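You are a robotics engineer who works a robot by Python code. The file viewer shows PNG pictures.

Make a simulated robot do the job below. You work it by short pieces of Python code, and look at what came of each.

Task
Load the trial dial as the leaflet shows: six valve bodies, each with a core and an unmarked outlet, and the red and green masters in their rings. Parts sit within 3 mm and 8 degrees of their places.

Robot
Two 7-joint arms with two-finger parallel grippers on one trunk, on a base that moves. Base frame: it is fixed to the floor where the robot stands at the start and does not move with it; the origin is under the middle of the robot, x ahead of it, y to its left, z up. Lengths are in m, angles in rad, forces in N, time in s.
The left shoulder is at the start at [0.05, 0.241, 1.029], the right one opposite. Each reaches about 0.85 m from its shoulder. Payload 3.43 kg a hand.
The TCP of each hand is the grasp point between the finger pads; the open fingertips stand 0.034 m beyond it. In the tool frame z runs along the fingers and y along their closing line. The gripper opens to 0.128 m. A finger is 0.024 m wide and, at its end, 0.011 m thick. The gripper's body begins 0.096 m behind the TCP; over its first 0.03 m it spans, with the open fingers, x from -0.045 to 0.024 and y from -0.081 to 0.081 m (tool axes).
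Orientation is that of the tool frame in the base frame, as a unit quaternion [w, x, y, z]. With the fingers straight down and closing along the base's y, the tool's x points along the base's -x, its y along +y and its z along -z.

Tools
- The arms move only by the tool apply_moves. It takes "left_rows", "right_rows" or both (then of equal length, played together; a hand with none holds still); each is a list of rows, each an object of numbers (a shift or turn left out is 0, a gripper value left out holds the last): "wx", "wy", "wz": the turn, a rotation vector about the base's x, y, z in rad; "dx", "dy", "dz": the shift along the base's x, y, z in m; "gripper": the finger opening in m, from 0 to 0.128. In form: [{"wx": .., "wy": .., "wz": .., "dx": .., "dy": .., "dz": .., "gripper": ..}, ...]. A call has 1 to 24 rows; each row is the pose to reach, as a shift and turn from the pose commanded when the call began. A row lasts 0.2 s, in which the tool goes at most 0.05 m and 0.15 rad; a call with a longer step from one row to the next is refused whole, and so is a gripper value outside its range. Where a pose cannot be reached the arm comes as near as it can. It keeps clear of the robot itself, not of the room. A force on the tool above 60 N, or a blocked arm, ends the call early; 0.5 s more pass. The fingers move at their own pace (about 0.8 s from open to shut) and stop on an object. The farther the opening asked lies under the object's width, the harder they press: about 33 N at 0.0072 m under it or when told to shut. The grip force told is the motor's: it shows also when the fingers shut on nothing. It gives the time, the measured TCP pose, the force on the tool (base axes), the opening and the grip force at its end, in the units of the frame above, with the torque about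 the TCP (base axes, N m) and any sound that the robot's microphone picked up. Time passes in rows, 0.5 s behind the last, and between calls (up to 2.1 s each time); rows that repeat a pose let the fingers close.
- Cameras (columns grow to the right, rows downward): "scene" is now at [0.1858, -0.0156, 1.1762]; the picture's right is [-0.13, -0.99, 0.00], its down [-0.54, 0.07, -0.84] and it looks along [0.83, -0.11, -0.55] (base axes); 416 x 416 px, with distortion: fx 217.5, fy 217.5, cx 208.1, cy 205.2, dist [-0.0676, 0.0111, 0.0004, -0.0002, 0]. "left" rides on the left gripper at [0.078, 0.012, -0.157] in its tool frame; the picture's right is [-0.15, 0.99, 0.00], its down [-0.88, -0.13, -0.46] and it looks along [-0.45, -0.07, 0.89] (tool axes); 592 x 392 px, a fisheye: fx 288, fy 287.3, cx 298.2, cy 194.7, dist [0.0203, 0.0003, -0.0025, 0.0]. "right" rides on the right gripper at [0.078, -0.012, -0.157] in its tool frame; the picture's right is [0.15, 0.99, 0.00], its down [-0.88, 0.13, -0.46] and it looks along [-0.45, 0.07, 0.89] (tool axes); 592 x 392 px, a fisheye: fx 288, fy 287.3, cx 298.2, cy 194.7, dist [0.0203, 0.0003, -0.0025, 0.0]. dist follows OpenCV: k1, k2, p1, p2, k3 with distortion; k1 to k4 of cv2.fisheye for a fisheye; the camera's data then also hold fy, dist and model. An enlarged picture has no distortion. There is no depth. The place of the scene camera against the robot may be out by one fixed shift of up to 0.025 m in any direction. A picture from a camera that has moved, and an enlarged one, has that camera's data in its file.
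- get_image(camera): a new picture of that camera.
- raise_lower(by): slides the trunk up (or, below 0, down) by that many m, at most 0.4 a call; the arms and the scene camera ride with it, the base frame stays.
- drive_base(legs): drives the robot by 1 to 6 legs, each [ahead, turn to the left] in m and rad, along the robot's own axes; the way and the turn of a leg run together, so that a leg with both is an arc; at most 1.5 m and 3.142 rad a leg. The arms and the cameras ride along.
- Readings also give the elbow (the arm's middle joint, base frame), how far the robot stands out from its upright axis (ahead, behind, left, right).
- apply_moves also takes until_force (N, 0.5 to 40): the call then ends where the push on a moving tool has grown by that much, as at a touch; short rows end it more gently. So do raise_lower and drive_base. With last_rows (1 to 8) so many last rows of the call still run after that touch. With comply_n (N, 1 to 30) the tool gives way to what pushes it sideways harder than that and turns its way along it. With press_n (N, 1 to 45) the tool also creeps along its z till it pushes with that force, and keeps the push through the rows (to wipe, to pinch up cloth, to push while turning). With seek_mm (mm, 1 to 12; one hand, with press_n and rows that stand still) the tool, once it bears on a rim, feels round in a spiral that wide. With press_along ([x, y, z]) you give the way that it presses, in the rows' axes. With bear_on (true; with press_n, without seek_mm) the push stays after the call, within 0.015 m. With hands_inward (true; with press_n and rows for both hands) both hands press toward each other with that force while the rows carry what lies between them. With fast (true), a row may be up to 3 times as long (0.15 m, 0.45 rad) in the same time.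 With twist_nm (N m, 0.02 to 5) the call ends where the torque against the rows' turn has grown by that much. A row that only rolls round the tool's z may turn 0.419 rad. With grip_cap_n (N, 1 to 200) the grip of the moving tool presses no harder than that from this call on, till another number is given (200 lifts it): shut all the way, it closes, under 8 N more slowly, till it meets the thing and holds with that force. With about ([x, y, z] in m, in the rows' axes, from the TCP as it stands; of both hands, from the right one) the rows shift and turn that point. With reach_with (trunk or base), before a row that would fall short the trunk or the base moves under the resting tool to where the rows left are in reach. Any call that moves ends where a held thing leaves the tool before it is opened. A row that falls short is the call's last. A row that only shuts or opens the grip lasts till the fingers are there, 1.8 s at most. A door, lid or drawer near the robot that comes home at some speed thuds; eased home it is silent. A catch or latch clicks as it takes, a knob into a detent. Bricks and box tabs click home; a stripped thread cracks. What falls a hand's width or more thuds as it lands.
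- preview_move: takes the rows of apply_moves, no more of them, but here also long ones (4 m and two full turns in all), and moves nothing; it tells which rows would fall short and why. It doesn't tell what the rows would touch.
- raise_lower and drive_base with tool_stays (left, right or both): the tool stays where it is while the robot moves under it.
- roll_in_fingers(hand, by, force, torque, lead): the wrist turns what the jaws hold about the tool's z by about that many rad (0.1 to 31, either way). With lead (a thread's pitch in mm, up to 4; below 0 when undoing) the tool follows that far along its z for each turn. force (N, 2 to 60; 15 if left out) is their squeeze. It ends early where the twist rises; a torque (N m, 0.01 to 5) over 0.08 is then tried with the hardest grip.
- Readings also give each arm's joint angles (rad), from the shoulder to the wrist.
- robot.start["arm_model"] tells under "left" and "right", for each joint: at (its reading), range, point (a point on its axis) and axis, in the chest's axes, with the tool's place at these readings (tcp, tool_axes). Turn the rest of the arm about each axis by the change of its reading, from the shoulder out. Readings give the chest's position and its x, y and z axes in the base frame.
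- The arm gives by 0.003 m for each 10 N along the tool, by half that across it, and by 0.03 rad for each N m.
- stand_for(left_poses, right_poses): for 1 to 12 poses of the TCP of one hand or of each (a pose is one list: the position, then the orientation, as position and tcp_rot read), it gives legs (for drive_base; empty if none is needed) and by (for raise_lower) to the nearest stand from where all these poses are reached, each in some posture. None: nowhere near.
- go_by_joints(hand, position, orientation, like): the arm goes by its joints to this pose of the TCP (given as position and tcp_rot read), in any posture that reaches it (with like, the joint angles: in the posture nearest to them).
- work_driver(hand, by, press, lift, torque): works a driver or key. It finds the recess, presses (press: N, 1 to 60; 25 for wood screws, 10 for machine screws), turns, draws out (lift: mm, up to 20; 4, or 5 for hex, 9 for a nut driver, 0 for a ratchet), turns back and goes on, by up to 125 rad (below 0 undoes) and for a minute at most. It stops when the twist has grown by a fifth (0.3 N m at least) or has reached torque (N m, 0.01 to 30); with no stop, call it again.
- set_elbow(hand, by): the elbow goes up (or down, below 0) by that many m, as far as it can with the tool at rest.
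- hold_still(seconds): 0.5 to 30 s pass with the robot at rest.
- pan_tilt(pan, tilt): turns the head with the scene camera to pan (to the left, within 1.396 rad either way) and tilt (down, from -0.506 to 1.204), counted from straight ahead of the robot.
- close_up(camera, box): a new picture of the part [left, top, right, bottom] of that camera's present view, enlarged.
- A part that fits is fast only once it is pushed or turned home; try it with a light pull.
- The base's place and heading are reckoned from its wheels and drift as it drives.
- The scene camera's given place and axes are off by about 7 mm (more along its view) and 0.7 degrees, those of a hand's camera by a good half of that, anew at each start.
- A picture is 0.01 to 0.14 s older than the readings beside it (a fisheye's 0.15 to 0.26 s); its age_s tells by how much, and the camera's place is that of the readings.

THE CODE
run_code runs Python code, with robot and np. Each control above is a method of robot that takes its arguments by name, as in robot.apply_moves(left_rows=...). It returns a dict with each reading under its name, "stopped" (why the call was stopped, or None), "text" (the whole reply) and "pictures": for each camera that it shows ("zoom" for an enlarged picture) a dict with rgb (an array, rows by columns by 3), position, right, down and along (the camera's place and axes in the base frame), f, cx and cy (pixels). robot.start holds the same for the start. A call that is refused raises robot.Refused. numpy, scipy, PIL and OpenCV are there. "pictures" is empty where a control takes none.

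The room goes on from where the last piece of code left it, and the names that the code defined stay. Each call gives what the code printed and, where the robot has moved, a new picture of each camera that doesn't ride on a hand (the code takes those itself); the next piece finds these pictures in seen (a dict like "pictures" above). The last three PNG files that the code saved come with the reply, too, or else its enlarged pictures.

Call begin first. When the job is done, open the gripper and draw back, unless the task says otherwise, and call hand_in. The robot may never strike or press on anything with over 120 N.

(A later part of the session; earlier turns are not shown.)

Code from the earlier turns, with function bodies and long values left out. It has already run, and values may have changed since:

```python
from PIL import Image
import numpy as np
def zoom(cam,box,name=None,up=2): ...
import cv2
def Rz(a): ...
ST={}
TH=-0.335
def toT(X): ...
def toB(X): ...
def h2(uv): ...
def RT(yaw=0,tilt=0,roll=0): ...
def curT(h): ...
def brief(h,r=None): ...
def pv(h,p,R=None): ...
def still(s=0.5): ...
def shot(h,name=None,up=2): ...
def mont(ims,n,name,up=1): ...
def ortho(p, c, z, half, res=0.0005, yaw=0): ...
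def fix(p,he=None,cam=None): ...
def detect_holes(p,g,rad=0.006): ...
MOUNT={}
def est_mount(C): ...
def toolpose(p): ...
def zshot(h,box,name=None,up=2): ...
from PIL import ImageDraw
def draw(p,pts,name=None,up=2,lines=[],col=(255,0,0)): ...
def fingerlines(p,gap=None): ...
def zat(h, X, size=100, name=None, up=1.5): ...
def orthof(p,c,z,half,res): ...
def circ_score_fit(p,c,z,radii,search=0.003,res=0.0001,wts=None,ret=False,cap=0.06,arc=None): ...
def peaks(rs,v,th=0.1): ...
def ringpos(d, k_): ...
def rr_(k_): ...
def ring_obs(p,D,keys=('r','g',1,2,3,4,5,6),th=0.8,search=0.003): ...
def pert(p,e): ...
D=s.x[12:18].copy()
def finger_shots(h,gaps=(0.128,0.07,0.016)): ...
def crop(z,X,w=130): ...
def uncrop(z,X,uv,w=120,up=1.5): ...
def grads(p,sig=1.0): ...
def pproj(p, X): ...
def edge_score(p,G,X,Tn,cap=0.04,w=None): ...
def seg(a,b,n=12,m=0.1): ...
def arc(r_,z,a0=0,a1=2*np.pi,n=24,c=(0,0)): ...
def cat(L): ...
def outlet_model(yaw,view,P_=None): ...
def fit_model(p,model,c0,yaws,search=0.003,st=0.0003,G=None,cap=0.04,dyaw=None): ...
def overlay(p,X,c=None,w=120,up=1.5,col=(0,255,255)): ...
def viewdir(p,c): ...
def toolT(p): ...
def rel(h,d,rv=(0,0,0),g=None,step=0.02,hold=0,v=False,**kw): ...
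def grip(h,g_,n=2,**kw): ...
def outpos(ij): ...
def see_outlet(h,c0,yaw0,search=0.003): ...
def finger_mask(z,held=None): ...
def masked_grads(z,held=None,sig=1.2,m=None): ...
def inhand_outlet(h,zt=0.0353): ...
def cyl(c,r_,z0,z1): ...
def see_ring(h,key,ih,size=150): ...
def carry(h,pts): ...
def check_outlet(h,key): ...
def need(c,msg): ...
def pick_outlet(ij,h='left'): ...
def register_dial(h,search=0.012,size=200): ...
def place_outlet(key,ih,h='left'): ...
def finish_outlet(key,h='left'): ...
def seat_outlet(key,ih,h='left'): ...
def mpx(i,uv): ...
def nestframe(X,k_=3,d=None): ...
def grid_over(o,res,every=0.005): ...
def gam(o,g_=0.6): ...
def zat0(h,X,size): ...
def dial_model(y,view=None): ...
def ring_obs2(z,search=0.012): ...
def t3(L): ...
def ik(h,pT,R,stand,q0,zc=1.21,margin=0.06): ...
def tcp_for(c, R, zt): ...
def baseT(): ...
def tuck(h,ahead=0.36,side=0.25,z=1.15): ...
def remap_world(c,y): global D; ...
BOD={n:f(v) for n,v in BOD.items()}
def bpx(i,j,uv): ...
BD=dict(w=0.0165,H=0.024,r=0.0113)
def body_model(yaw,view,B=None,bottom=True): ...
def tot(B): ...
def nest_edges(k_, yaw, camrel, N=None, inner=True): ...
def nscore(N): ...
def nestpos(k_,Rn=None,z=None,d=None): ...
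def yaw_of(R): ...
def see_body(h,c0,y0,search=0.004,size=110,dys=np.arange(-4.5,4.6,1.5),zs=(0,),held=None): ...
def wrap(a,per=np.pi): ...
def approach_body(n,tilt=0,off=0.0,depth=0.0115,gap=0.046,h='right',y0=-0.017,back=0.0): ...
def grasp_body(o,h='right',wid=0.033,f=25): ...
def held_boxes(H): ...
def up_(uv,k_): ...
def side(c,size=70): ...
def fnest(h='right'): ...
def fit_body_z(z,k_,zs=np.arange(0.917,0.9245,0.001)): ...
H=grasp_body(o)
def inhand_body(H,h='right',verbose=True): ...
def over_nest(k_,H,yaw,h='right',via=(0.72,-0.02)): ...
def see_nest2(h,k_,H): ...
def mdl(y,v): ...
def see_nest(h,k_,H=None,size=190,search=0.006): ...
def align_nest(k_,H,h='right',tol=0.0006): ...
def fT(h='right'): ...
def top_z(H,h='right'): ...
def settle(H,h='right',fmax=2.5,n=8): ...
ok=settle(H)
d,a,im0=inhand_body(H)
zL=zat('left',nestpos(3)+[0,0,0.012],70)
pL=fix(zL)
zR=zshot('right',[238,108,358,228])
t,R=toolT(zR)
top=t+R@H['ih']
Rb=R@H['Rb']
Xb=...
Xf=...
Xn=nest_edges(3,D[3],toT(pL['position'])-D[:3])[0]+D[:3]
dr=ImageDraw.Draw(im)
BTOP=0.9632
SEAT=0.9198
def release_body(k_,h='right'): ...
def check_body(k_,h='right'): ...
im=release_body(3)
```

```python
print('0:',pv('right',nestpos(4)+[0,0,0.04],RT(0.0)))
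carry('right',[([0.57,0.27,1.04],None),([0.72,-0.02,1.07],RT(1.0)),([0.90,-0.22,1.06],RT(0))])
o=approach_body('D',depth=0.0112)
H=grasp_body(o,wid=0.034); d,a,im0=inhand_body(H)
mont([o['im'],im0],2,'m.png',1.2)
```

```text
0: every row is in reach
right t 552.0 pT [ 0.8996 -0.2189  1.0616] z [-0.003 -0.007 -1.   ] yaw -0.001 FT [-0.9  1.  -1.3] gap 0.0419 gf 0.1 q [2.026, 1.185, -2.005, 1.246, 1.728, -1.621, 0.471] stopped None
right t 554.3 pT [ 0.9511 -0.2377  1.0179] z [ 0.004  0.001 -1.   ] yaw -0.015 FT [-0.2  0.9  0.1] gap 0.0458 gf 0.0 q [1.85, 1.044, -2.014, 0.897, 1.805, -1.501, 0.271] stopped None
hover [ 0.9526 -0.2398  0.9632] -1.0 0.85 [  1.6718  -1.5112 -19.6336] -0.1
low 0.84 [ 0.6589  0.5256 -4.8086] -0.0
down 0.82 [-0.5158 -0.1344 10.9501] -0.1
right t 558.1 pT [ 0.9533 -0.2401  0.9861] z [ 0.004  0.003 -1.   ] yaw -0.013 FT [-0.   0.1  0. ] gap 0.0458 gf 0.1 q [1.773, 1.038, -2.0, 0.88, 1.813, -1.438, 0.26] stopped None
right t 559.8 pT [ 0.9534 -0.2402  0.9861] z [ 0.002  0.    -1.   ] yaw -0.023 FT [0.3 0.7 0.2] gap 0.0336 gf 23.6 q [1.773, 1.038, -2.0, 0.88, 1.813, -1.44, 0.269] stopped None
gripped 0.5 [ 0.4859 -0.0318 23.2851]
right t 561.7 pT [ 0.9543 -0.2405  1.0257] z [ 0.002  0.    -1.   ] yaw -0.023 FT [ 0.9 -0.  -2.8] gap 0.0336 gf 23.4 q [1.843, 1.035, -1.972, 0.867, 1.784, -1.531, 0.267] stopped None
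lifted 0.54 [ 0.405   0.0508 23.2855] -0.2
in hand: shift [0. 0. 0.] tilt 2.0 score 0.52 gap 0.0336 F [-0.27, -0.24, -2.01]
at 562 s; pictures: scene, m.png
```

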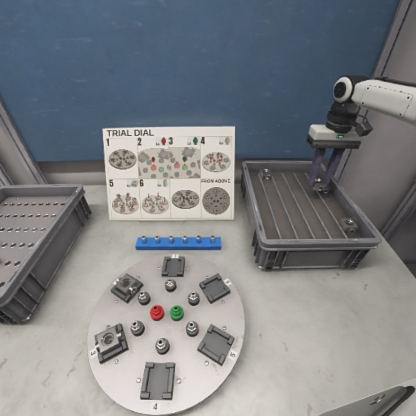

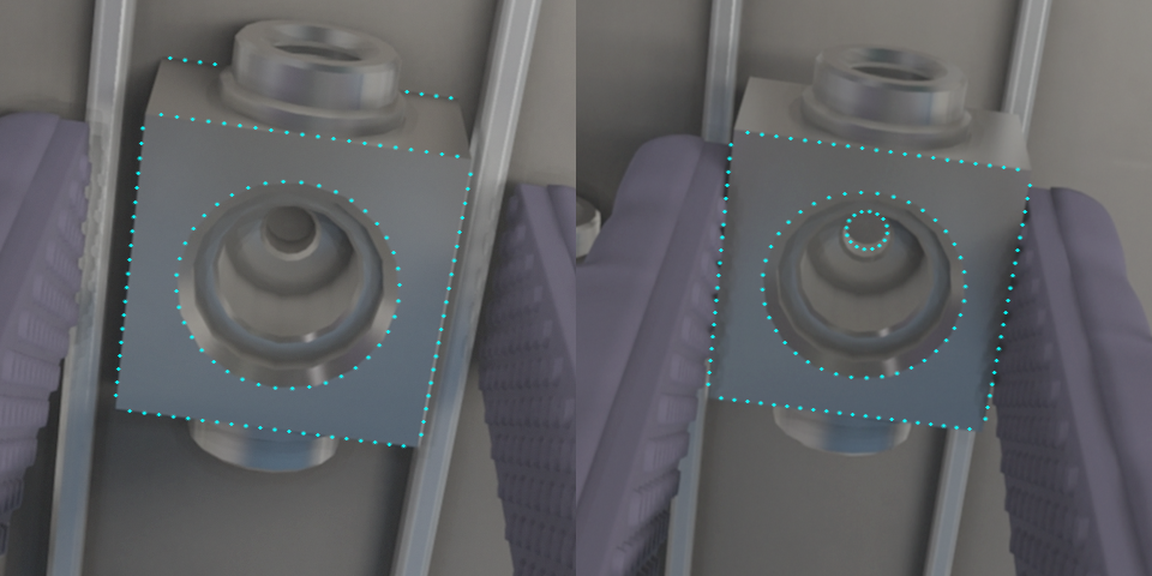

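```python
def seat_body(k_,H,h='right'):
    d,a,im0=inhand_body(H,h); need(np.abs(d).max()<0.0008,'moved in hand')
    n_=align_nest(k_,H,h)
    for it in range(5):
        dz=SEAT-top_z(H,h)
        r=rel(h,[0,0,min(dz-0.003,-0.002)],step=0.001,until_force=5); Fs=toT(r[h+'_contact_force']); still(); print(r['stopped'] is not None,Fs,fT(h),round(top_z(H,h),4))
        if top_z(H,h)<SEAT+0.0022: break
        F=fT(h); 
        if np.linalg.norm(F[:2])<0.8: F=see_nest(h,k_,H)['err']*2000
        d=F[:2]/max(np.linalg.norm(F[:2]),1e-6)*0.0007; rel(h,[d[0],d[1],0.0003]); still()
    need(top_z(H,h)<SEAT+0.0022,'not down')
    if fT(h)[2]<0.5: need(settle(H,h,1.0,4),'no floor')
    d,a,im1=inhand_body(H,h)
    return [n_['im'],im1,release_body(k_,h)]
over_nest(4,H,0.0)
ims=seat_body(4,H); mont(ims,3,'m.png',1.2)
```

```text
right t 566.7 pT [0.4971 0.1912 1.0166] z [ 0.009 -0.003 -1.   ] yaw -0.015 FT [ 0.4 -0.3 -2.6] gap 0.0336 gf 23.7 q [1.998, 0.15, -1.824, 2.082, 1.862, -1.22, 2.286] stopped None
right t 567.9 pT [0.4962 0.1912 0.9587] z [ 0.006  0.001 -1.   ] yaw -0.007 FT [ 0.   0.  -2.1] gap 0.0336 gf 22.9 q [1.909, 0.098, -1.95, 2.082, 1.714, -1.119, 2.339] stopped None
in hand: shift [0.1 0.  0. ] tilt 2.0 score 0.61 gap 0.0336 F [-0.39, 0.27, -1.84]
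nest 4 0.41 [-3.0725  0.8348 -2.0284] [ -1.6361  -0.8197 -16.7953] -0.33 [-0.0007 -0.0014  1.    ]
nest 4 0.4 [-1.7067 -0.2226 -1.8112] [ -0.7124   0.1495 -16.3713] -0.31 [-0.0007 -0.0007  1.    ]
nest 4 0.37 [-1.9722 -0.4045 -1.5598] [  0.1824   0.0393 -14.8212] -0.24 [-0.0021  0.0004  1.    ]
True [ 0.8171  0.3903 -2.    ] [-0.0119 -0.0571 -2.01  ] 0.9201
[ 0.4176 -0.0134 -0.01  ] 0.9197
[ 0.3674 -0.9945  2.83  ] 0.9197
in hand: shift [0. 0. 0.] tilt 0.0 score 0.55 gap 0.0336 F [0.02, -1.06, 2.83]
body 4 offset from nest mm [1.32 0.28 0.  ] yaw 0.4 score 0.87
at 581 s; pictures: scene, m.png
```

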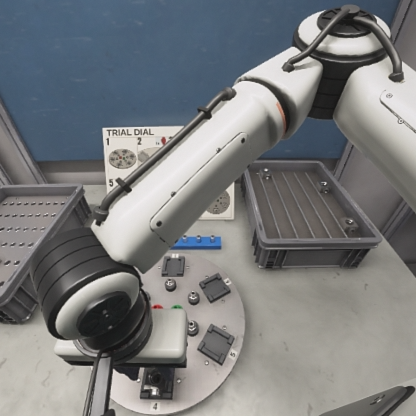

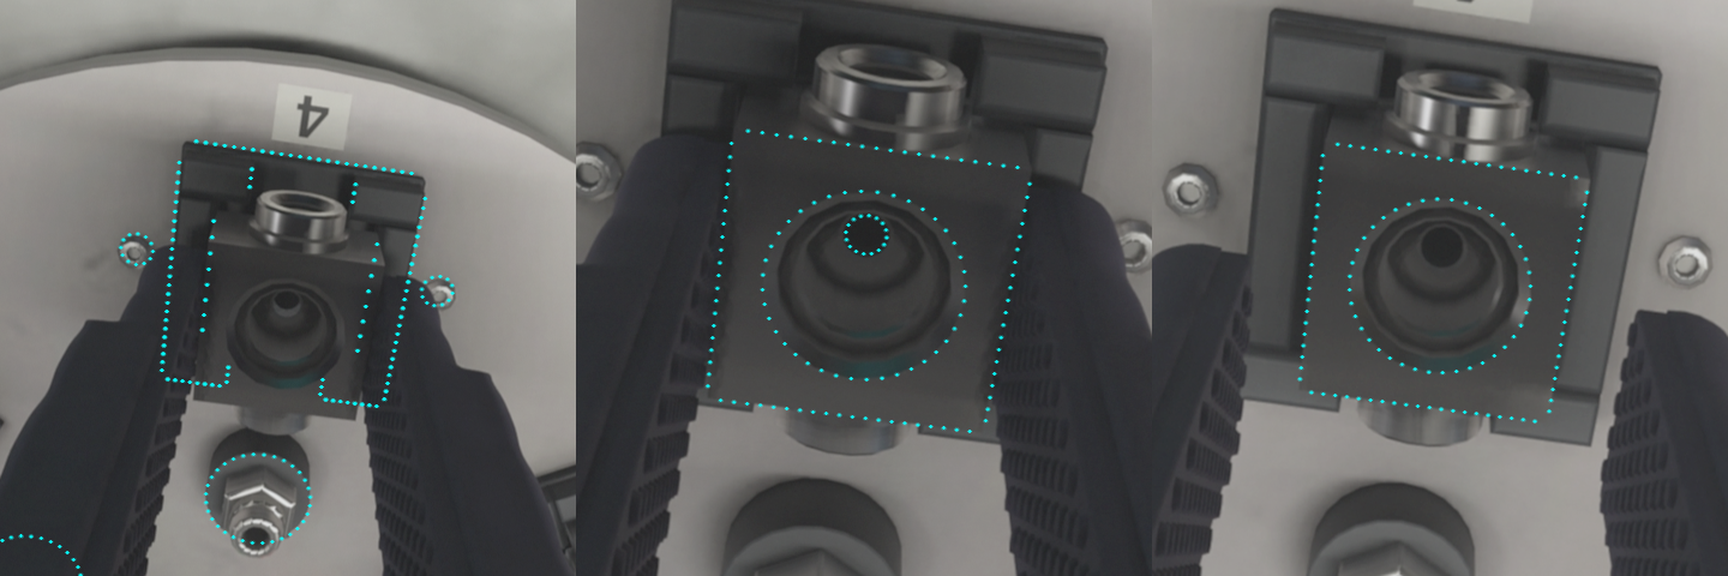

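```python
carry('right',[([0.52,0.18,1.04],None),([0.72,-0.05,1.07],RT(0)),([0.93,-0.13,1.05],RT(0,0.35))]); still()
for t in (0.3,0.35,0.4,0.45,0.5):
    R=RT(-0.02,t); print(t,pv('right',tcp_for(BOD['F'],R,BTOP-0.011),R)[:150],'|',pv('right',tcp_for(BOD['F'],R,BTOP+0.05),R)[:60])
A=shot('right','r.png')
o=see_body('right',np.r_[BOD['F'],BTOP],-0.02,0.010,size=90); print(o['c'],np.degrees(o['y']),o['sc']); Image.fromarray(o['im']).save('a.png')
```

```text
right t 585.5 pT [ 0.929  -0.1301  1.0512] z [ 0.344 -0.003 -0.939] yaw 0.006 FT [ 0.3 -0.3 -0.1] gap 0.0419 gf 0.1 q [2.011, 1.176, -2.002, 1.581, 1.471, -1.312, 0.841] stopped None
0.3 every row is in reach | every row is in reach
0.35 every row is in reach | every row is in reach
0.4 every row is in reach | every row is in reach
0.45 every row is in reach | every row is in reach
0.5 every row is in reach | every row is in reach
[ 1.0794 -0.1102  0.9632] 4.854084409738353 0.7591339802738883
at 586 s; pictures: scene, r.png, a.png
```

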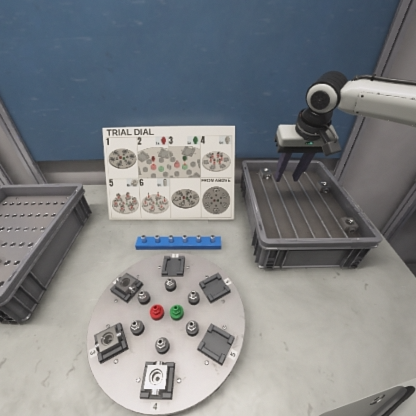

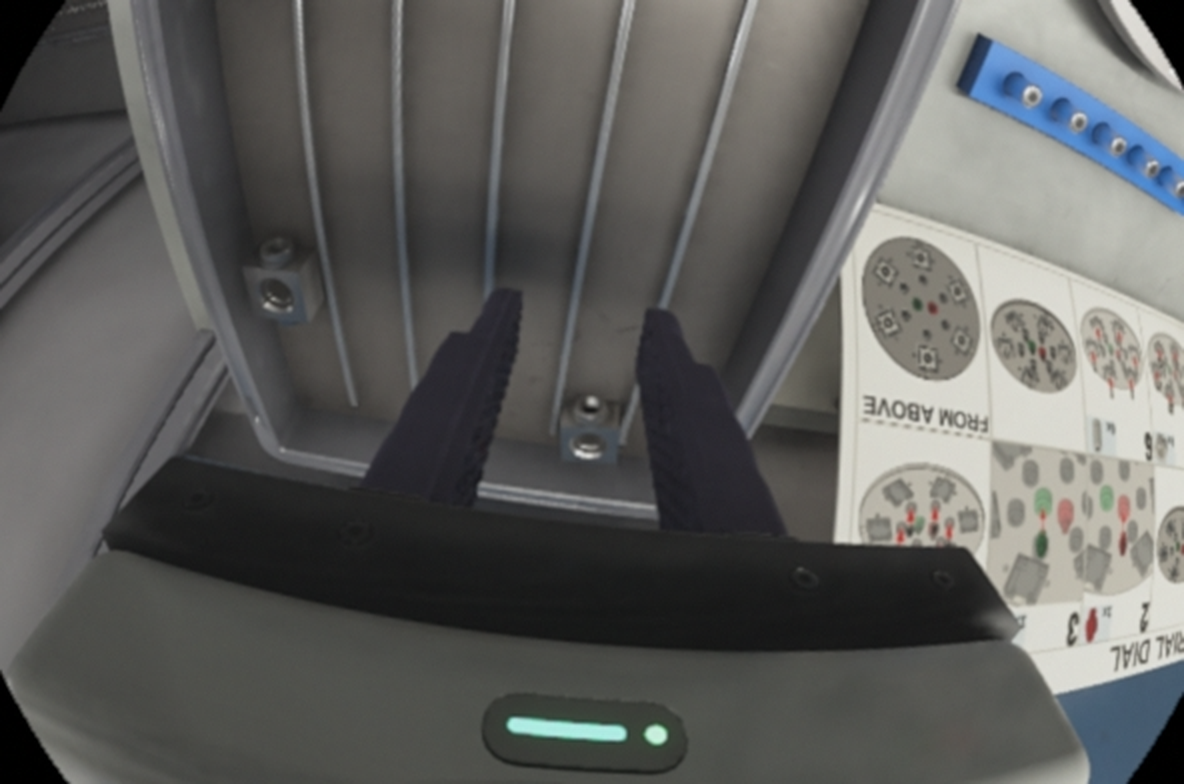

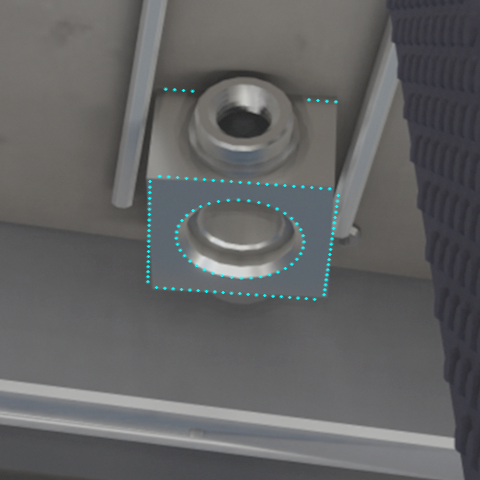

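```python
BOD['F']=o['c'][:2]; BOD['E']=see_body('right',np.r_[BOD['E'],BTOP],-0.02,0.010,size=90)['c'][:2]; print(BOD['E'])
def approach_body(n,tilt=0,off=0.0,depth=0.0112,gap=0.046,h='right',y0=-0.017,sh=(0,0),hi=0.05):
    c=np.r_[BOD[n],BTOP]; R=RT(y0+off,tilt); grip(h,gap,1); sh=np.r_[sh,0]
    carry(h,[(tcp_for(c+sh,R,BTOP+hi),R),(tcp_for(c+sh,R,BTOP+0.022),R)]); still()
    o=see_body(h,c,y0,0.006); e=o['c']+sh-o['tip']; dy=wrap(o['y']+off-yaw_of(o['R'])); print('hover',o['c'],np.degrees(o['y']).round(1),round(o['sc'],2),e*1000,np.degrees(dy).round(1))
    need(o['sc']>0.35 and np.abs(e[:2]).max()<0.007,'body not found')
    r=rel(h,[e[0],e[1],e[2]+0.007],rv=[0,0,dy],step=0.008,about=[float(x) for x in toB(o['R'][:,2]*0.034)]); need(not r['stopped'],'stopped'); still()
    o=see_body(h,o['c'],o['y'],0.003,dys=np.arange(-2,2.1,1)); e=o['c']+sh-o['tip']; print('low',round(o['sc'],2),e*1000,np.degrees(wrap(o['y']+off-yaw_of(o['R']))).round(1))
    need(o['sc']>0.3 and np.abs(e[:2]).max()<0.0035,'not centred')
    r=rel(h,[e[0],e[1],e[2]-depth],step=0.003,until_force=4); need(not r['stopped'],'touched something'); still()
    o=see_body(h,o['c'],o['y'],0.003,dys=np.arange(-2,2.1,1)); e=o['c']+sh-o['tip']; print('down',round(o['sc'],2),e*1000,np.degrees(wrap(o['y']+off-yaw_of(o['R']))).round(1)); brief(h)
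    return o
o=approach_body('F',tilt=0.32,depth=0.0088,y0=np.radians(4.8),sh=(0.0015,0))
z=zoom('scene',[235,125,305,195]); mont([o['im'],cv2.resize(z['rgb'],(480,480))],2,'m.png',1.5)
```

```text
[ 0.9912 -0.2864]
right t 588.7 pT [ 1.0722 -0.113   1.0167] z [ 0.322  0.023 -0.946] yaw 0.088 FT [-0.1  0.2  0.6] gap 0.046 gf 0.1 q [1.662, 0.632, -1.845, 0.459, 1.738, -1.216, 0.182] stopped None
hover [ 1.0813 -0.109   0.9632] 7.0 0.91 [ -0.6285   0.4159 -22.8463] 2.2
low 0.91 [-0.1938 -0.256  -6.9378] 0.3
down 0.94 [ 0.0514 -0.2977  9.0541] 0.3
right t 592.7 pT [ 1.0715 -0.1126  0.9852] z [ 0.318  0.036 -0.947] yaw 0.123 FT [0.1 0.6 0. ] gap 0.046 gf 0.1 q [1.599, 0.642, -1.82, 0.468, 1.737, -1.164, 0.145] stopped None
at 593 s; pictures: scene, m.png
```

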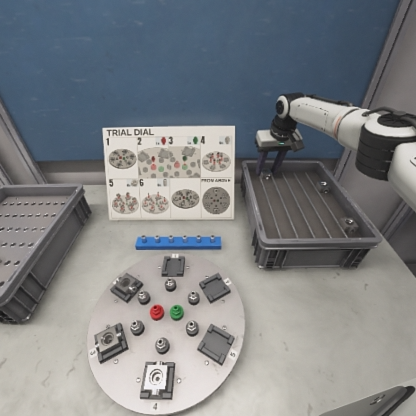

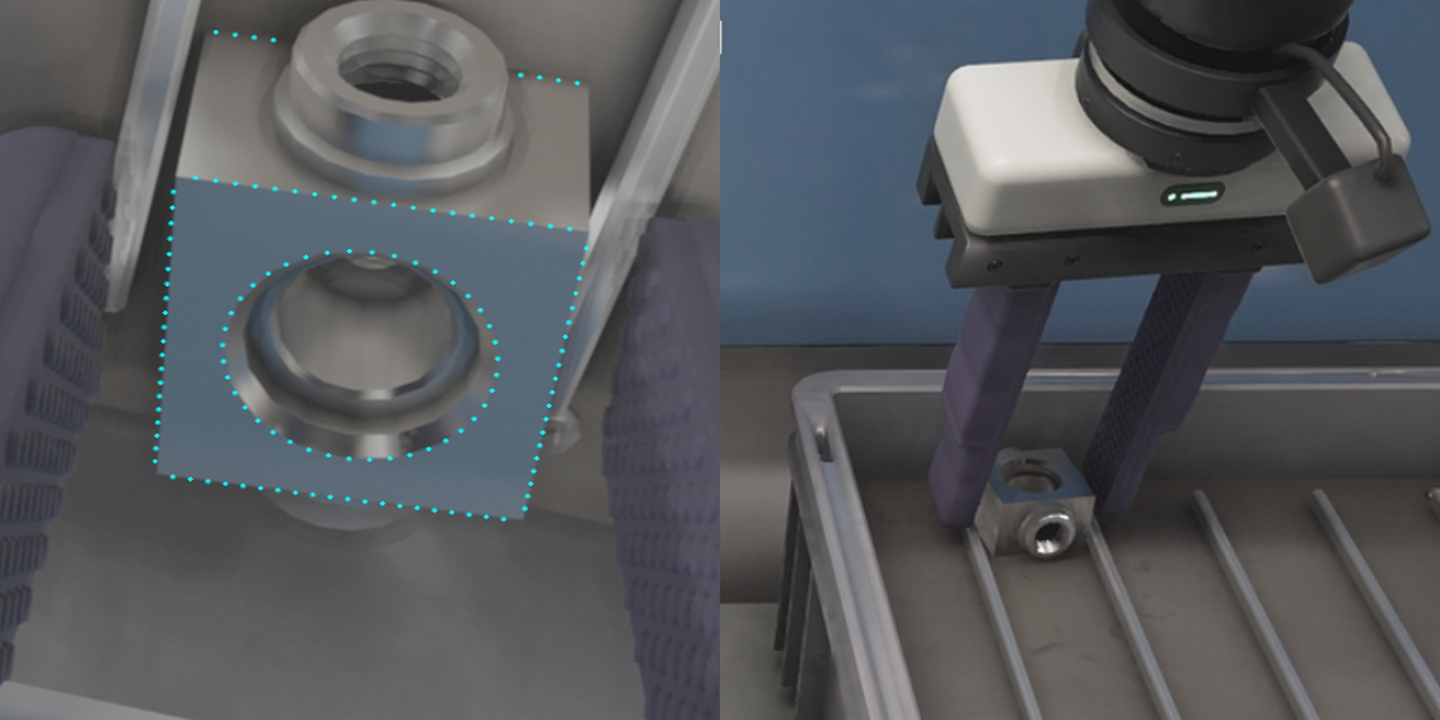

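```python
H=grasp_body(o,wid=0.034); d,a,im0=inhand_body(H)
carry('right',[([0.95,-0.12,1.06],None)])
over_nest(1,H,0.0)
d,a,im1=inhand_body(H)
n_=see_nest('right',1,H); print(n_['sc'],(n_['c']-nestpos(1))*1000,n_['err']*1000,np.degrees(n_['dy']),n_['up'])
mont([im0,im1,n_['im']],3,'m.png',1.2)
```

```text
right t 594.3 pT [ 1.0715 -0.1127  0.9851] z [ 0.318  0.038 -0.947] yaw 0.123 FT [ 0.4 -0.1  0.2] gap 0.0341 gf 23.3 q [1.599, 0.642, -1.819, 0.468, 1.738, -1.164, 0.145] stopped None
gripped 0.62 [-1.4026  0.027  24.8274]
right t 596.3 pT [ 1.0714 -0.1112  1.0248] z [ 0.318  0.036 -0.947] yaw 0.123 FT [ 0.1  0.8 -1.6] gap 0.0341 gf 23.6 q [1.688, 0.637, -1.887, 0.464, 1.785, -1.222, 0.138] stopped None
lifted 0.58 [-1.338   0.0068 24.8057] 0.0
in hand: shift [0. 0. 0.] tilt 0.0 score 0.55 gap 0.0341 F [0.39, -0.14, -1.98]
right t 597.5 pT [ 0.9495 -0.1212  1.061 ] z [ 0.318  0.038 -0.947] yaw 0.123 FT [-0.7 -0.  -2.1] gap 0.0341 gf 23.8 q [1.988, 1.115, -1.977, 1.452, 1.555, -1.304, 0.646] stopped None
right t 601.4 pT [0.7216 0.1903 1.0164] z [ 0.323 -0.009 -0.946] yaw -0.020 FT [ 0.4 -0.8 -2.3] gap 0.0341 gf 23.5 q [1.899, 0.354, -1.908, 1.787, 1.51, -1.393, 1.878] stopped None
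right t 602.6 pT [0.7211 0.1886 0.9572] z [ 0.323 -0.011 -0.946] yaw -0.020 FT [ 0.  -1.  -2.6] gap 0.0341 gf 23.4 q [1.798, 0.335, -1.984, 1.785, 1.393, -1.309, 1.943] stopped None
in hand: shift [0.  0.1 0. ] tilt 0.0 score 0.54 gap 0.0341 F [-0.2, -0.22, -2.09]
0.4521693555526737 [ 0.5166  0.0721 -1.6506] [  0.6264   0.112  -16.659 ] -0.050720111622552876 [-0.0016  0.0003  1.    ]
at 603 s; pictures: scene, m.png
```

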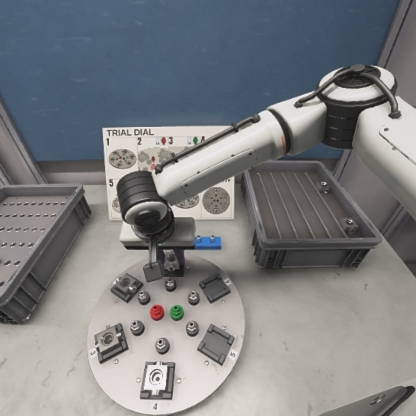

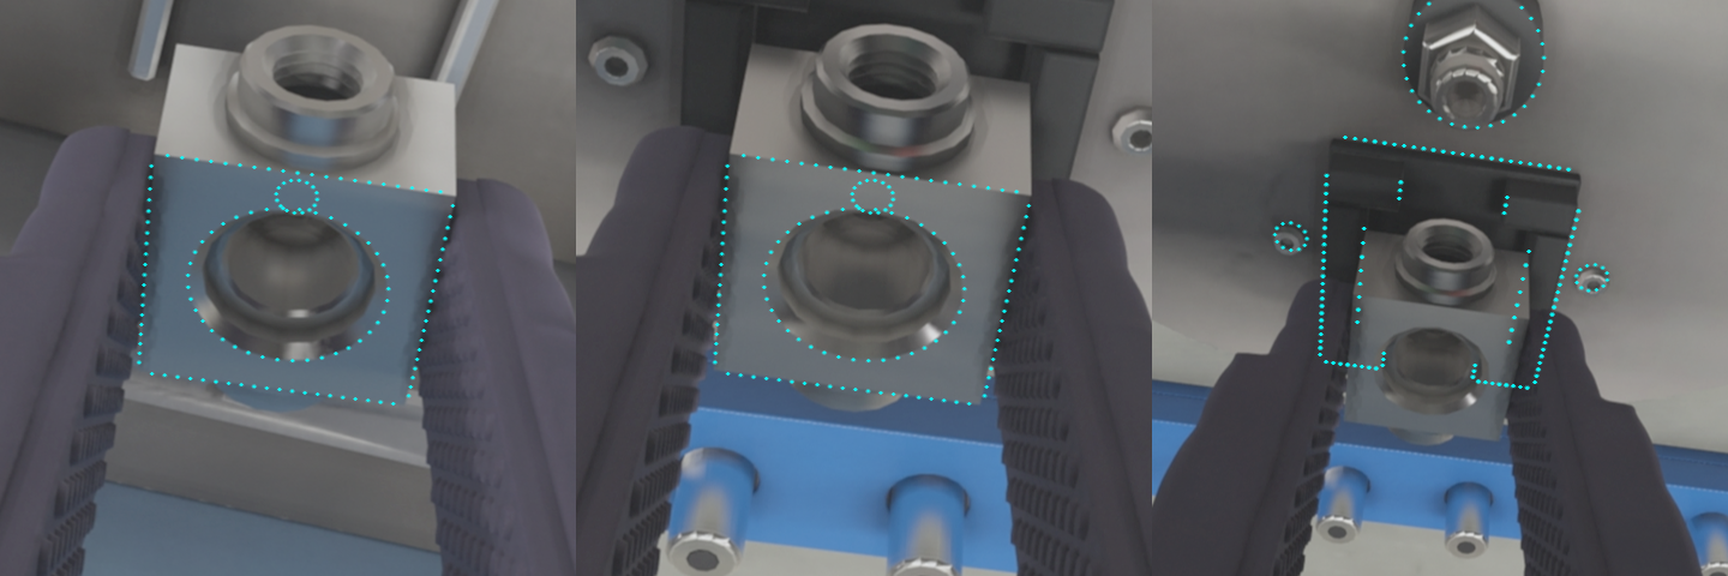

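```python
_see_nest=see_nest
def see_nest(h,k_,H=None,size=190,search=0.006):
    o=_see_nest(h,k_,H,size,search); cam=o['t']+o['R']@MOUNT[h][1]; d=o['c']-cam; d/=abs(d[2]); o['c']=o['c']-d*0.0013
    if H: o['err']=o['err']-d*0.0013
    return o
ims=seat_body(1,H); mont(ims,3,'m.png',1.2)
```

```text
in hand: shift [0.  0.1 0. ] tilt 0.0 score 0.54 gap 0.0341 F [-0.2, -0.22, -2.09]
nest 1 0.45 [-0.4388  0.0122 -0.3739] [ -0.329    0.0521 -15.3823] -0.05 [-0.0016  0.0003  1.    ]
True [-0.0986  0.2833  0.4   ] [ 0.4671 -0.8857  0.78  ] 0.9205
in hand: shift [0.  0.1 0. ] tilt 0.0 score 0.55 gap 0.0341 F [0.15, -0.99, 0.78]
body 1 offset from nest mm [ 1.5319  0.3982 -2.    ] yaw -0.4 score 0.99
at 611 s; pictures: scene, m.png
```

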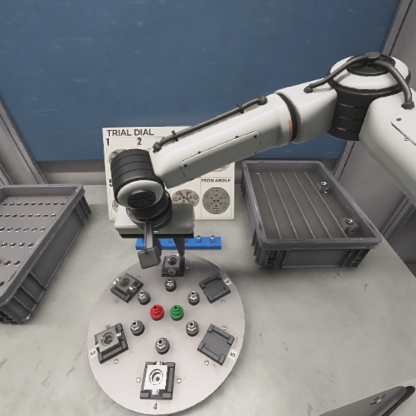

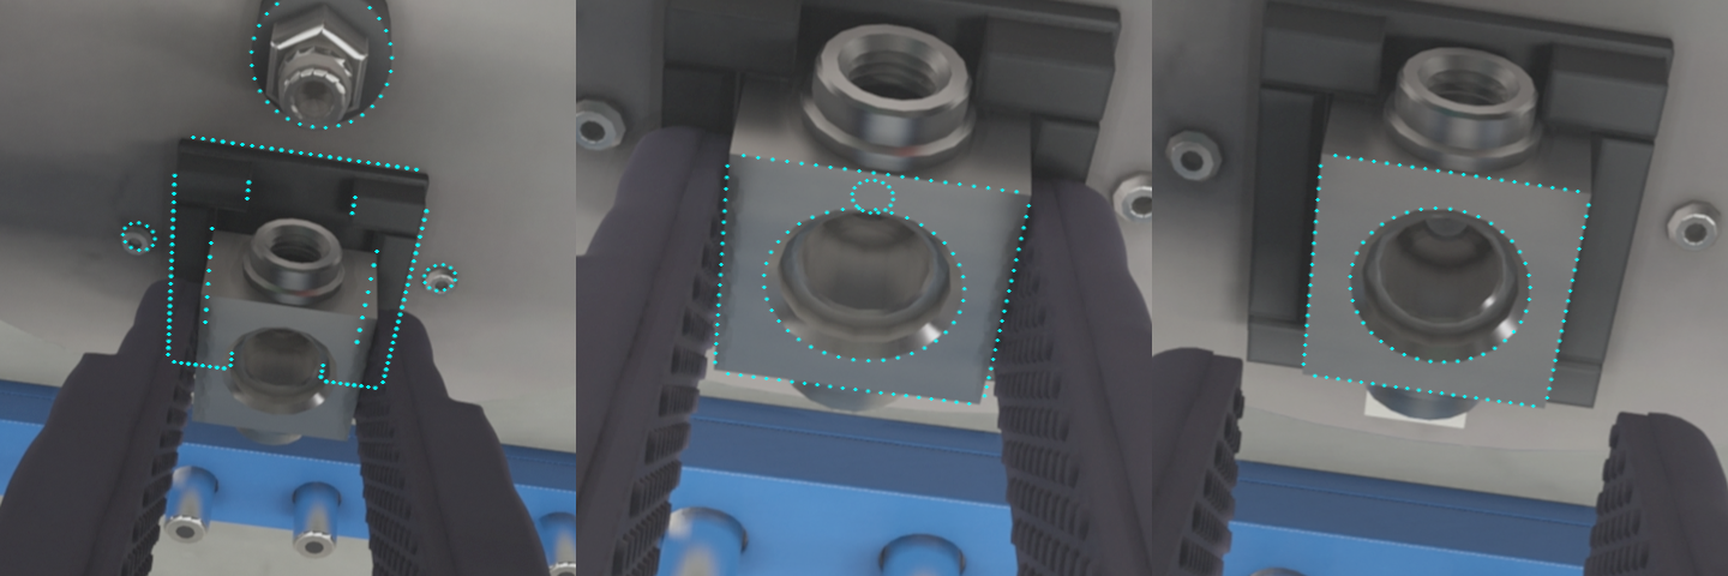

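```python
carry('right',[([0.72,0.17,1.05],None),([0.74,-0.05,1.07],RT(-0.5)),([0.82,-0.25,1.06],RT(-1.59))]); 
for n in 'AE':
    for roll in (0,0.05,0.1):
        R=RT(-1.59,0,roll); print(n,roll,(Rz(TH).T@R)[:,2],pv('right',tcp_for(BOD[n],R,BTOP-0.016),R)[:330],'|',pv('right',tcp_for(BOD[n],R,BTOP+0.03),R)[:100])
o=approach_body('A',off=-np.pi/2,depth=0.016,gap=0.060,y0=-0.02)
z=zoom('scene',[310,170,380,240]); mont([o['im'],cv2.resize(z['rgb'],(480,480))],2,'m.png',1.5)
```

```text
right t 616.2 pT [ 0.8198 -0.2508  1.0591] z [ 0.004 -0.005 -1.   ] yaw -1.590 FT [ 0.4  0.4 -0.5] gap 0.0418 gf 0.0 q [2.042, 1.499, -1.862, 1.641, 1.613, -1.745, 2.173] stopped None
A 0 [ 0.  0. -1.] every row is in reach | every row is in reach
A 0.05 [ 0.05   -0.001  -0.9988] every row is in reach | every row is in reach
A 0.1 [ 0.0998 -0.0019 -0.995 ] every row is in reach | every row is in reach
E 0 [ 0.  0. -1.] right hand would fall short: row 5 (row 5: the arm is stretched; short by 0.008 m and 0.0 rad; no clear posture reaches the last pose from here; it does with the base 0.1 m ahead and 0.0 to the left; it does with the tool turned by [-0.087, -0.244, 0.0] rad about the base axes; with reach_with the robot looks for a place from wh | right hand would fall short: row 5 (row 5: the arm is stretched; short by 0.008 m and 0.0 rad; no cl
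E 0.05 [ 0.05   -0.001  -0.9988] every row is in reach | every row is in reach
E 0.1 [ 0.0998 -0.0019 -0.995 ] every row is in reach | every row is in reach
right t 618.0 pT [ 0.8121 -0.2772  1.0187] z [ 0.002  0.006 -1.   ] yaw -1.588 FT [-0.1  0.5  1.7] gap 0.06 gf 0.1 q [1.974, 1.585, -1.885, 1.655, 1.576, -1.655, 2.103] stopped None
hover [ 0.8108 -0.2793  0.9632] -1.9 0.76 [ -0.2065  -2.1532 -21.193 ] -0.8
low 0.76 [-0.2273  0.4351 -7.802 ] 0.7
down 0.69 [-0.2793  0.5765 17.0565] -0.5
right t 622.3 pT [ 0.812  -0.2805  0.981 ] z [ 0.001  0.009 -1.   ] yaw -1.597 FT [0.5 0.1 0.1] gap 0.06 gf 0.0 q [1.899, 1.593, -1.929, 1.655, 1.566, -1.536, 2.103] stopped None
at 622 s; pictures: scene, m.png
```

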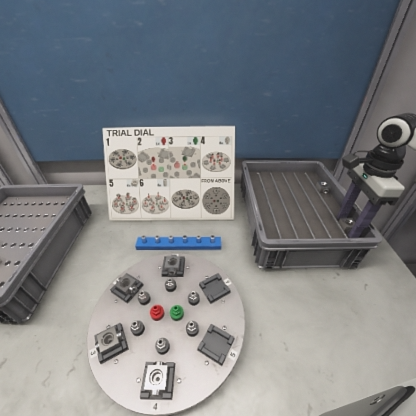

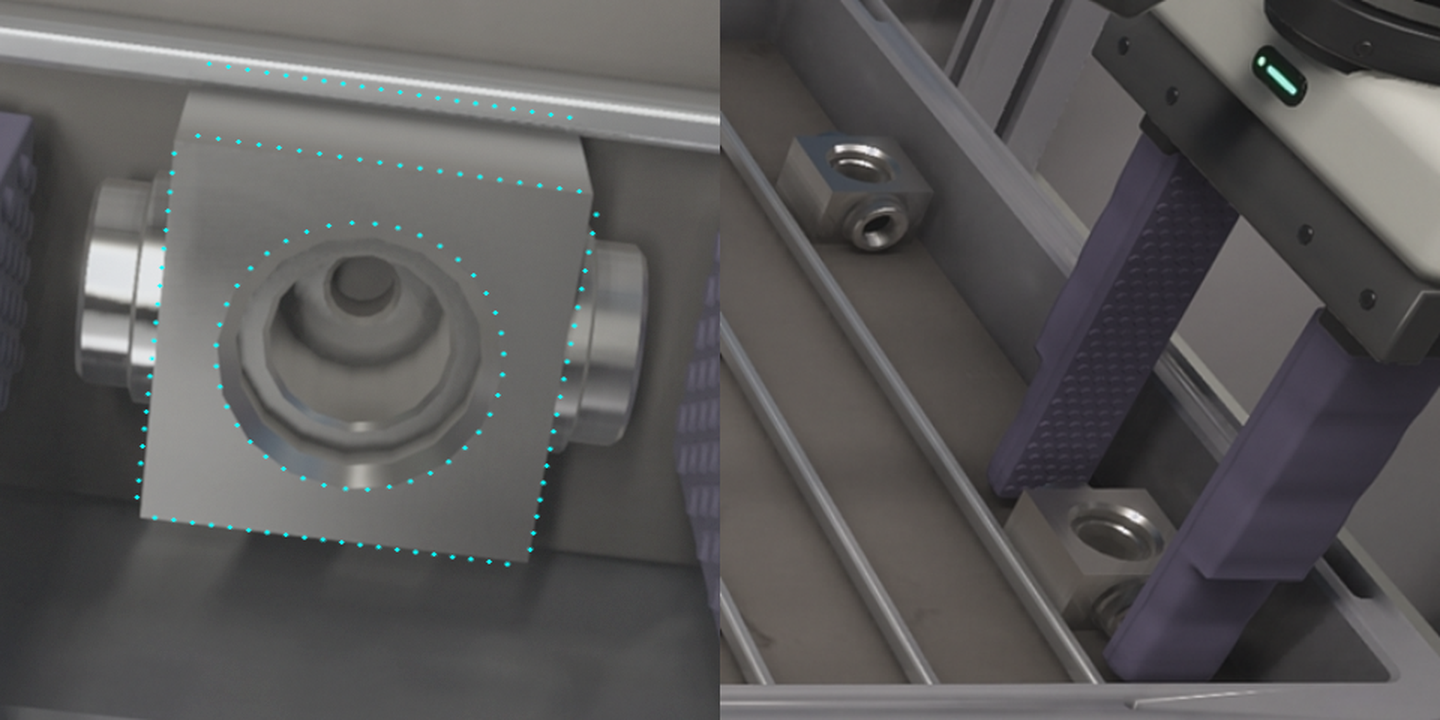

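```python
H=grasp_body(o,wid=0.048,f=20)
LANE=np.array([0.86,-0.1528])
def over_lane(H,h='right'):
    Rt=Rz(-0.012)@H['Rb'].T; R=Rz(TH)@Rt; p=np.r_[LANE,BTOP+0.012]-Rt@H['ih']
    carry(h,[(p+[0,0,0.03],R),(p,R)]); still()
    z=zat(h,np.r_[LANE,0.945],170); pz=fix(z); t,R=toolT(z); top=t+R@H['ih']
    G=masked_grads(z,held_boxes(H),1.0)
    c,y,sc=fit_model(pz,lambda y,v:cat([seg([-0.05,s_*0.0217+e_,0],[0.05,s_*0.0217+e_,0],40) for s_ in(1,-1) for e_ in(-0.002,0.002)]),np.r_[LANE,0.9445],[0],0.005,G=G)
    X=cat([seg([-0.05,s_*0.0217+e_,0],[0.05,s_*0.0217+e_,0],40) for s_ in(1,-1) for e_ in(-0.002,0.002)])[0]
    print('lane y',c[1],round(sc,2),'body',top); return c[1]-top[1],gam(overlay(pz,X+c,np.r_[LANE,0.945],280,1.0),0.7)
ey,im=over_lane(H); print(ey); mont([cv2.resize(H['im'],(560,560)),im],2,'m.png',1.3)
```

```text
right t 624.0 pT [ 0.8119 -0.2806  0.981 ] z [ 0.005  0.006 -1.   ] yaw -1.601 FT [0.2 0.5 0.8] gap 0.048 gf 18.5 q [1.899, 1.593, -1.929, 1.655, 1.566, -1.538, 2.105] stopped None
gripped 0.69 [ 0.6221  0.0087 16.932 ]
right t 625.9 pT [ 0.8116 -0.2808  1.0215] z [ 0.002  0.006 -1.   ] yaw -1.597 FT [-0.6  0.6 -1.3] gap 0.048 gf 18.5 q [1.941, 1.59, -1.843, 1.651, 1.576, -1.663, 2.105] stopped None
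lifted 0.61 [ 0.1786  0.0145 16.9287] 0.3
right t 627.8 pT [ 0.8593 -0.1536  0.9936] z [ 0.003  0.005 -1.   ] yaw -1.567 FT [ 0.3  0.4 -2.1] gap 0.048 gf 18.6 q [1.847, 1.227, -1.916, 1.545, 1.665, -1.482, 2.307] stopped None
lane y -0.15276 0.43 body [ 0.8588 -0.1529  0.9774]
0.0001330601540330545
at 628 s; pictures: scene, m.png
```

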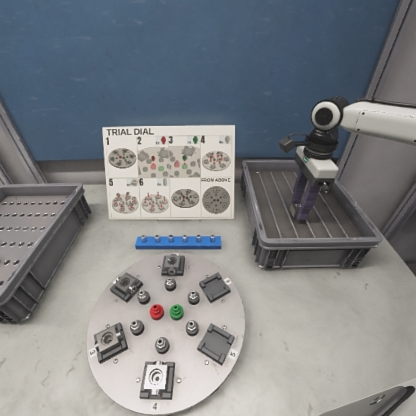

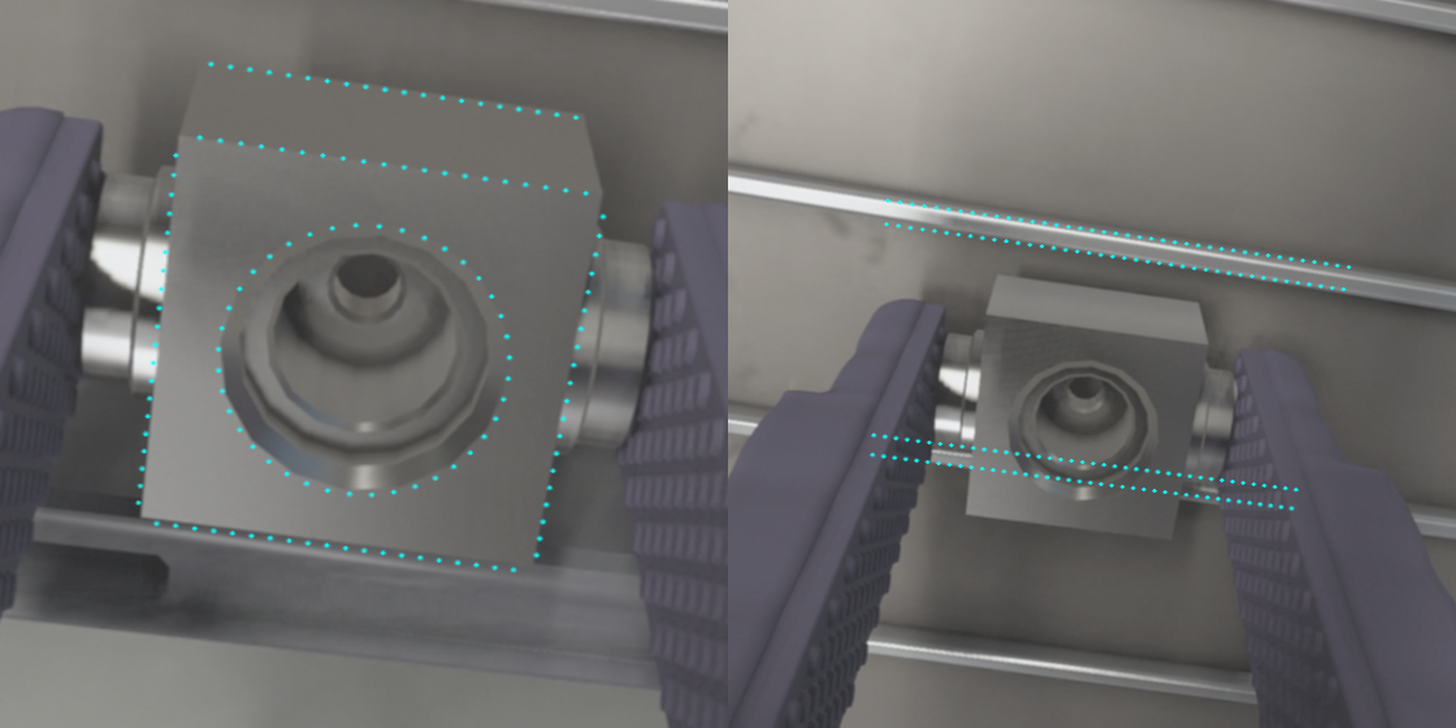

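```python
def set_in_lane(H,ey,h='right'):
    r=rel(h,[0,ey,BTOP-top_z(H)-0.004],step=0.0015,until_force=4); still(); print(r['stopped'] is not None,fT(),top_z(H)); need(top_z(H)<BTOP+0.003,'not down')
    grip(h,0.060,2); rel(h,[0,0,0.05],step=0.01)
set_in_lane(H,ey); BOD['A']=LANE.copy()
o=approach_body('A',depth=0.0112,y0=-0.012)
H=grasp_body(o,wid=0.034); d,a,im0=inhand_body(H)
mont([o['im'],im0],2,'m.png',1.2)
```

```text
True [-0.0386 -0.1934  0.45  ] 0.963272791876937
right t 638.2 pT [ 0.8625 -0.1546  1.0183] z [-0.005  0.003 -1.   ] yaw -0.013 FT [-0.6  0.2 -0.4] gap 0.0457 gf 0.0 q [1.819, 1.22, -1.812, 1.518, 1.66, -1.567, 0.744] stopped None
hover [ 0.8602 -0.1527  0.9632] 0.1 0.93 [ -1.6718   0.3187 -22.1798] 0.9
low 0.9 [ 0.4735 -0.488  -6.3494] -0.3
down 0.87 [ 0.1933  0.0805 10.9656] -0.4
right t 642.0 pT [ 0.8597 -0.1532  0.9871] z [-0.003  0.006 -1.   ] yaw 0.001 FT [-0.2  0.7  0.9] gap 0.0457 gf 0.0 q [1.752, 1.229, -1.822, 1.536, 1.639, -1.491, 0.737] stopped None
right t 643.7 pT [ 0.8598 -0.1531  0.9872] z [-0.003  0.004 -1.   ] yaw 0.001 FT [ 0.4 -0.6  0. ] gap 0.0339 gf 23.0 q [1.752, 1.229, -1.822, 1.536, 1.639, -1.491, 0.737] stopped None
gripped 0.52 [-0.1981  0.055  23.1404]
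right t 645.6 pT [ 0.8601 -0.1535  1.0239] z [-0.003  0.006 -1.   ] yaw 0.001 FT [-0.8  0.7 -2.6] gap 0.0339 gf 23.5 q [1.869, 1.223, -1.845, 1.529, 1.676, -1.58, 0.735] stopped None
lifted 0.55 [-0.1437  0.1238 23.1407] 0.5
in hand: shift [ 0.  -0.2  0. ] tilt 2.0 score 0.51 gap 0.0339 F [0.08, -0.14, -1.75]
at 646 s; pictures: scene, m.png
```

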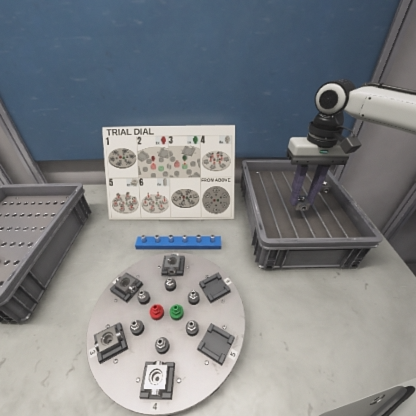

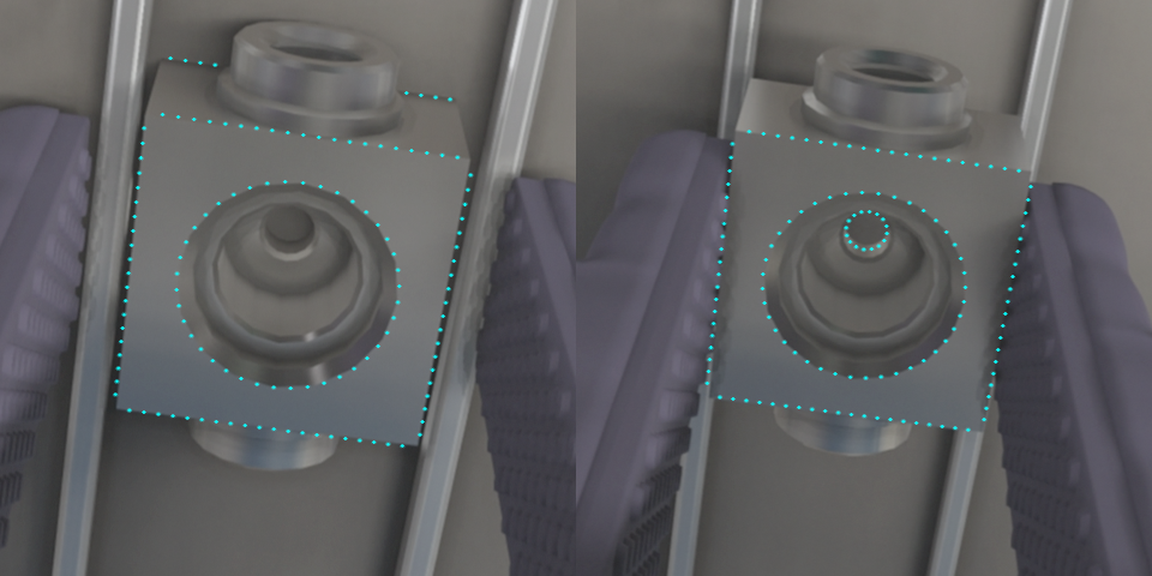

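```python
print(pv('right',nestpos(5)+[0,0,0.04],RT(np.pi/3)))
over_nest(5,H,np.pi/3)
ims=seat_body(5,H)
carry('right',[([0.57,0.08,1.05],None),([0.74,-0.08,1.07],RT(-0.3)),([0.90,-0.25,1.06],RT(-1.59,0,0.07))])
R=RT(-1.59,0,0.07); grip('right',0.060,1); carry('right',[(tcp_for(BOD['E'],R,BTOP+0.035),R)]); still()
o=see_body('right',np.r_[BOD['E'],BTOP],-0.02,0.008,dys=np.arange(-9,9.1,1.5)); print(o['c'],np.degrees(o['y']),o['sc'],o['c']-o['tip'])
mont(ims+[o['im']],4,'m.png')
Image.fromarray(grid_over(gam(ortho(fix(o['z']),o['c'],0.9775,0.04,0.0001)),0.0001)).save('a.png')
```

```text
every row is in reach
right t 649.5 pT [0.5516 0.0881 1.014 ] z [ 0.  0. -1.] yaw 1.048 FT [ 0.1  0.  -2. ] gap 0.0339 gf 23.1 q [1.852, 0.618, -1.735, 2.342, 1.737, -1.412, 1.087] stopped None
right t 650.7 pT [0.5545 0.0877 0.9603] z [-0.003  0.    -1.   ] yaw 1.046 FT [-0.3  0.8 -2. ] gap 0.0339 gf 23.1 q [1.73, 0.602, -1.843, 2.33, 1.545, -1.347, 1.108] stopped None
in hand: shift [0.2 0.  0. ] tilt 2.0 score 0.63 gap 0.0339 F [0.12, -0.2, -1.77]
nest 5 0.41 [-2.8533 -0.0643 -0.2647] [ -3.3617  -1.064  -17.8633] -0.07 [-0.0013  0.0019  1.    ]
nest 5 0.39 [-2.1095 -0.6294 -0.417 ] [ -0.2426  -0.2542 -17.3803] -0.19 [-0.0006  0.0007  1.    ]
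True [-0.6653  0.0861 -2.2   ] [ 0.2776  0.0543 -2.02  ] 0.9197
[ 0.1787 -0.3613 -0.14  ] 0.9201
[-0.0623 -0.3076  2.73  ] 0.92
in hand: shift [0.2 0.  0. ] tilt 2.0 score 0.64 gap 0.0339 F [-0.16, -0.27, 2.73]
body 5 offset from nest mm [-0.32  1.12  0.  ] yaw 0.4 score 0.97
right t 668.9 pT [ 0.8999 -0.25    1.0611] z [ 0.065 -0.005 -0.998] yaw -1.587 FT [-0.6 -0.1 -0.2] gap 0.0417 gf 0.0 q [1.97, 1.293, -1.859, 1.302, 1.616, -1.634, 2.025] stopped None
right t 670.8 pT [ 0.9873 -0.2854  1.0325] z [ 0.066  0.002 -0.998] yaw -1.596 FT [-0.5 -0.2  0.4] gap 0.0602 gf 0.0 q [1.749, 0.946, -1.824, 0.52, 1.719, -1.541, 1.6] stopped None
[ 0.9908 -0.2887  0.9632] -1.895915590261647 0.7823843754062266 [ 0.001  -0.0027 -0.0351]
at 671 s; pictures: scene, m.png, a.png
```

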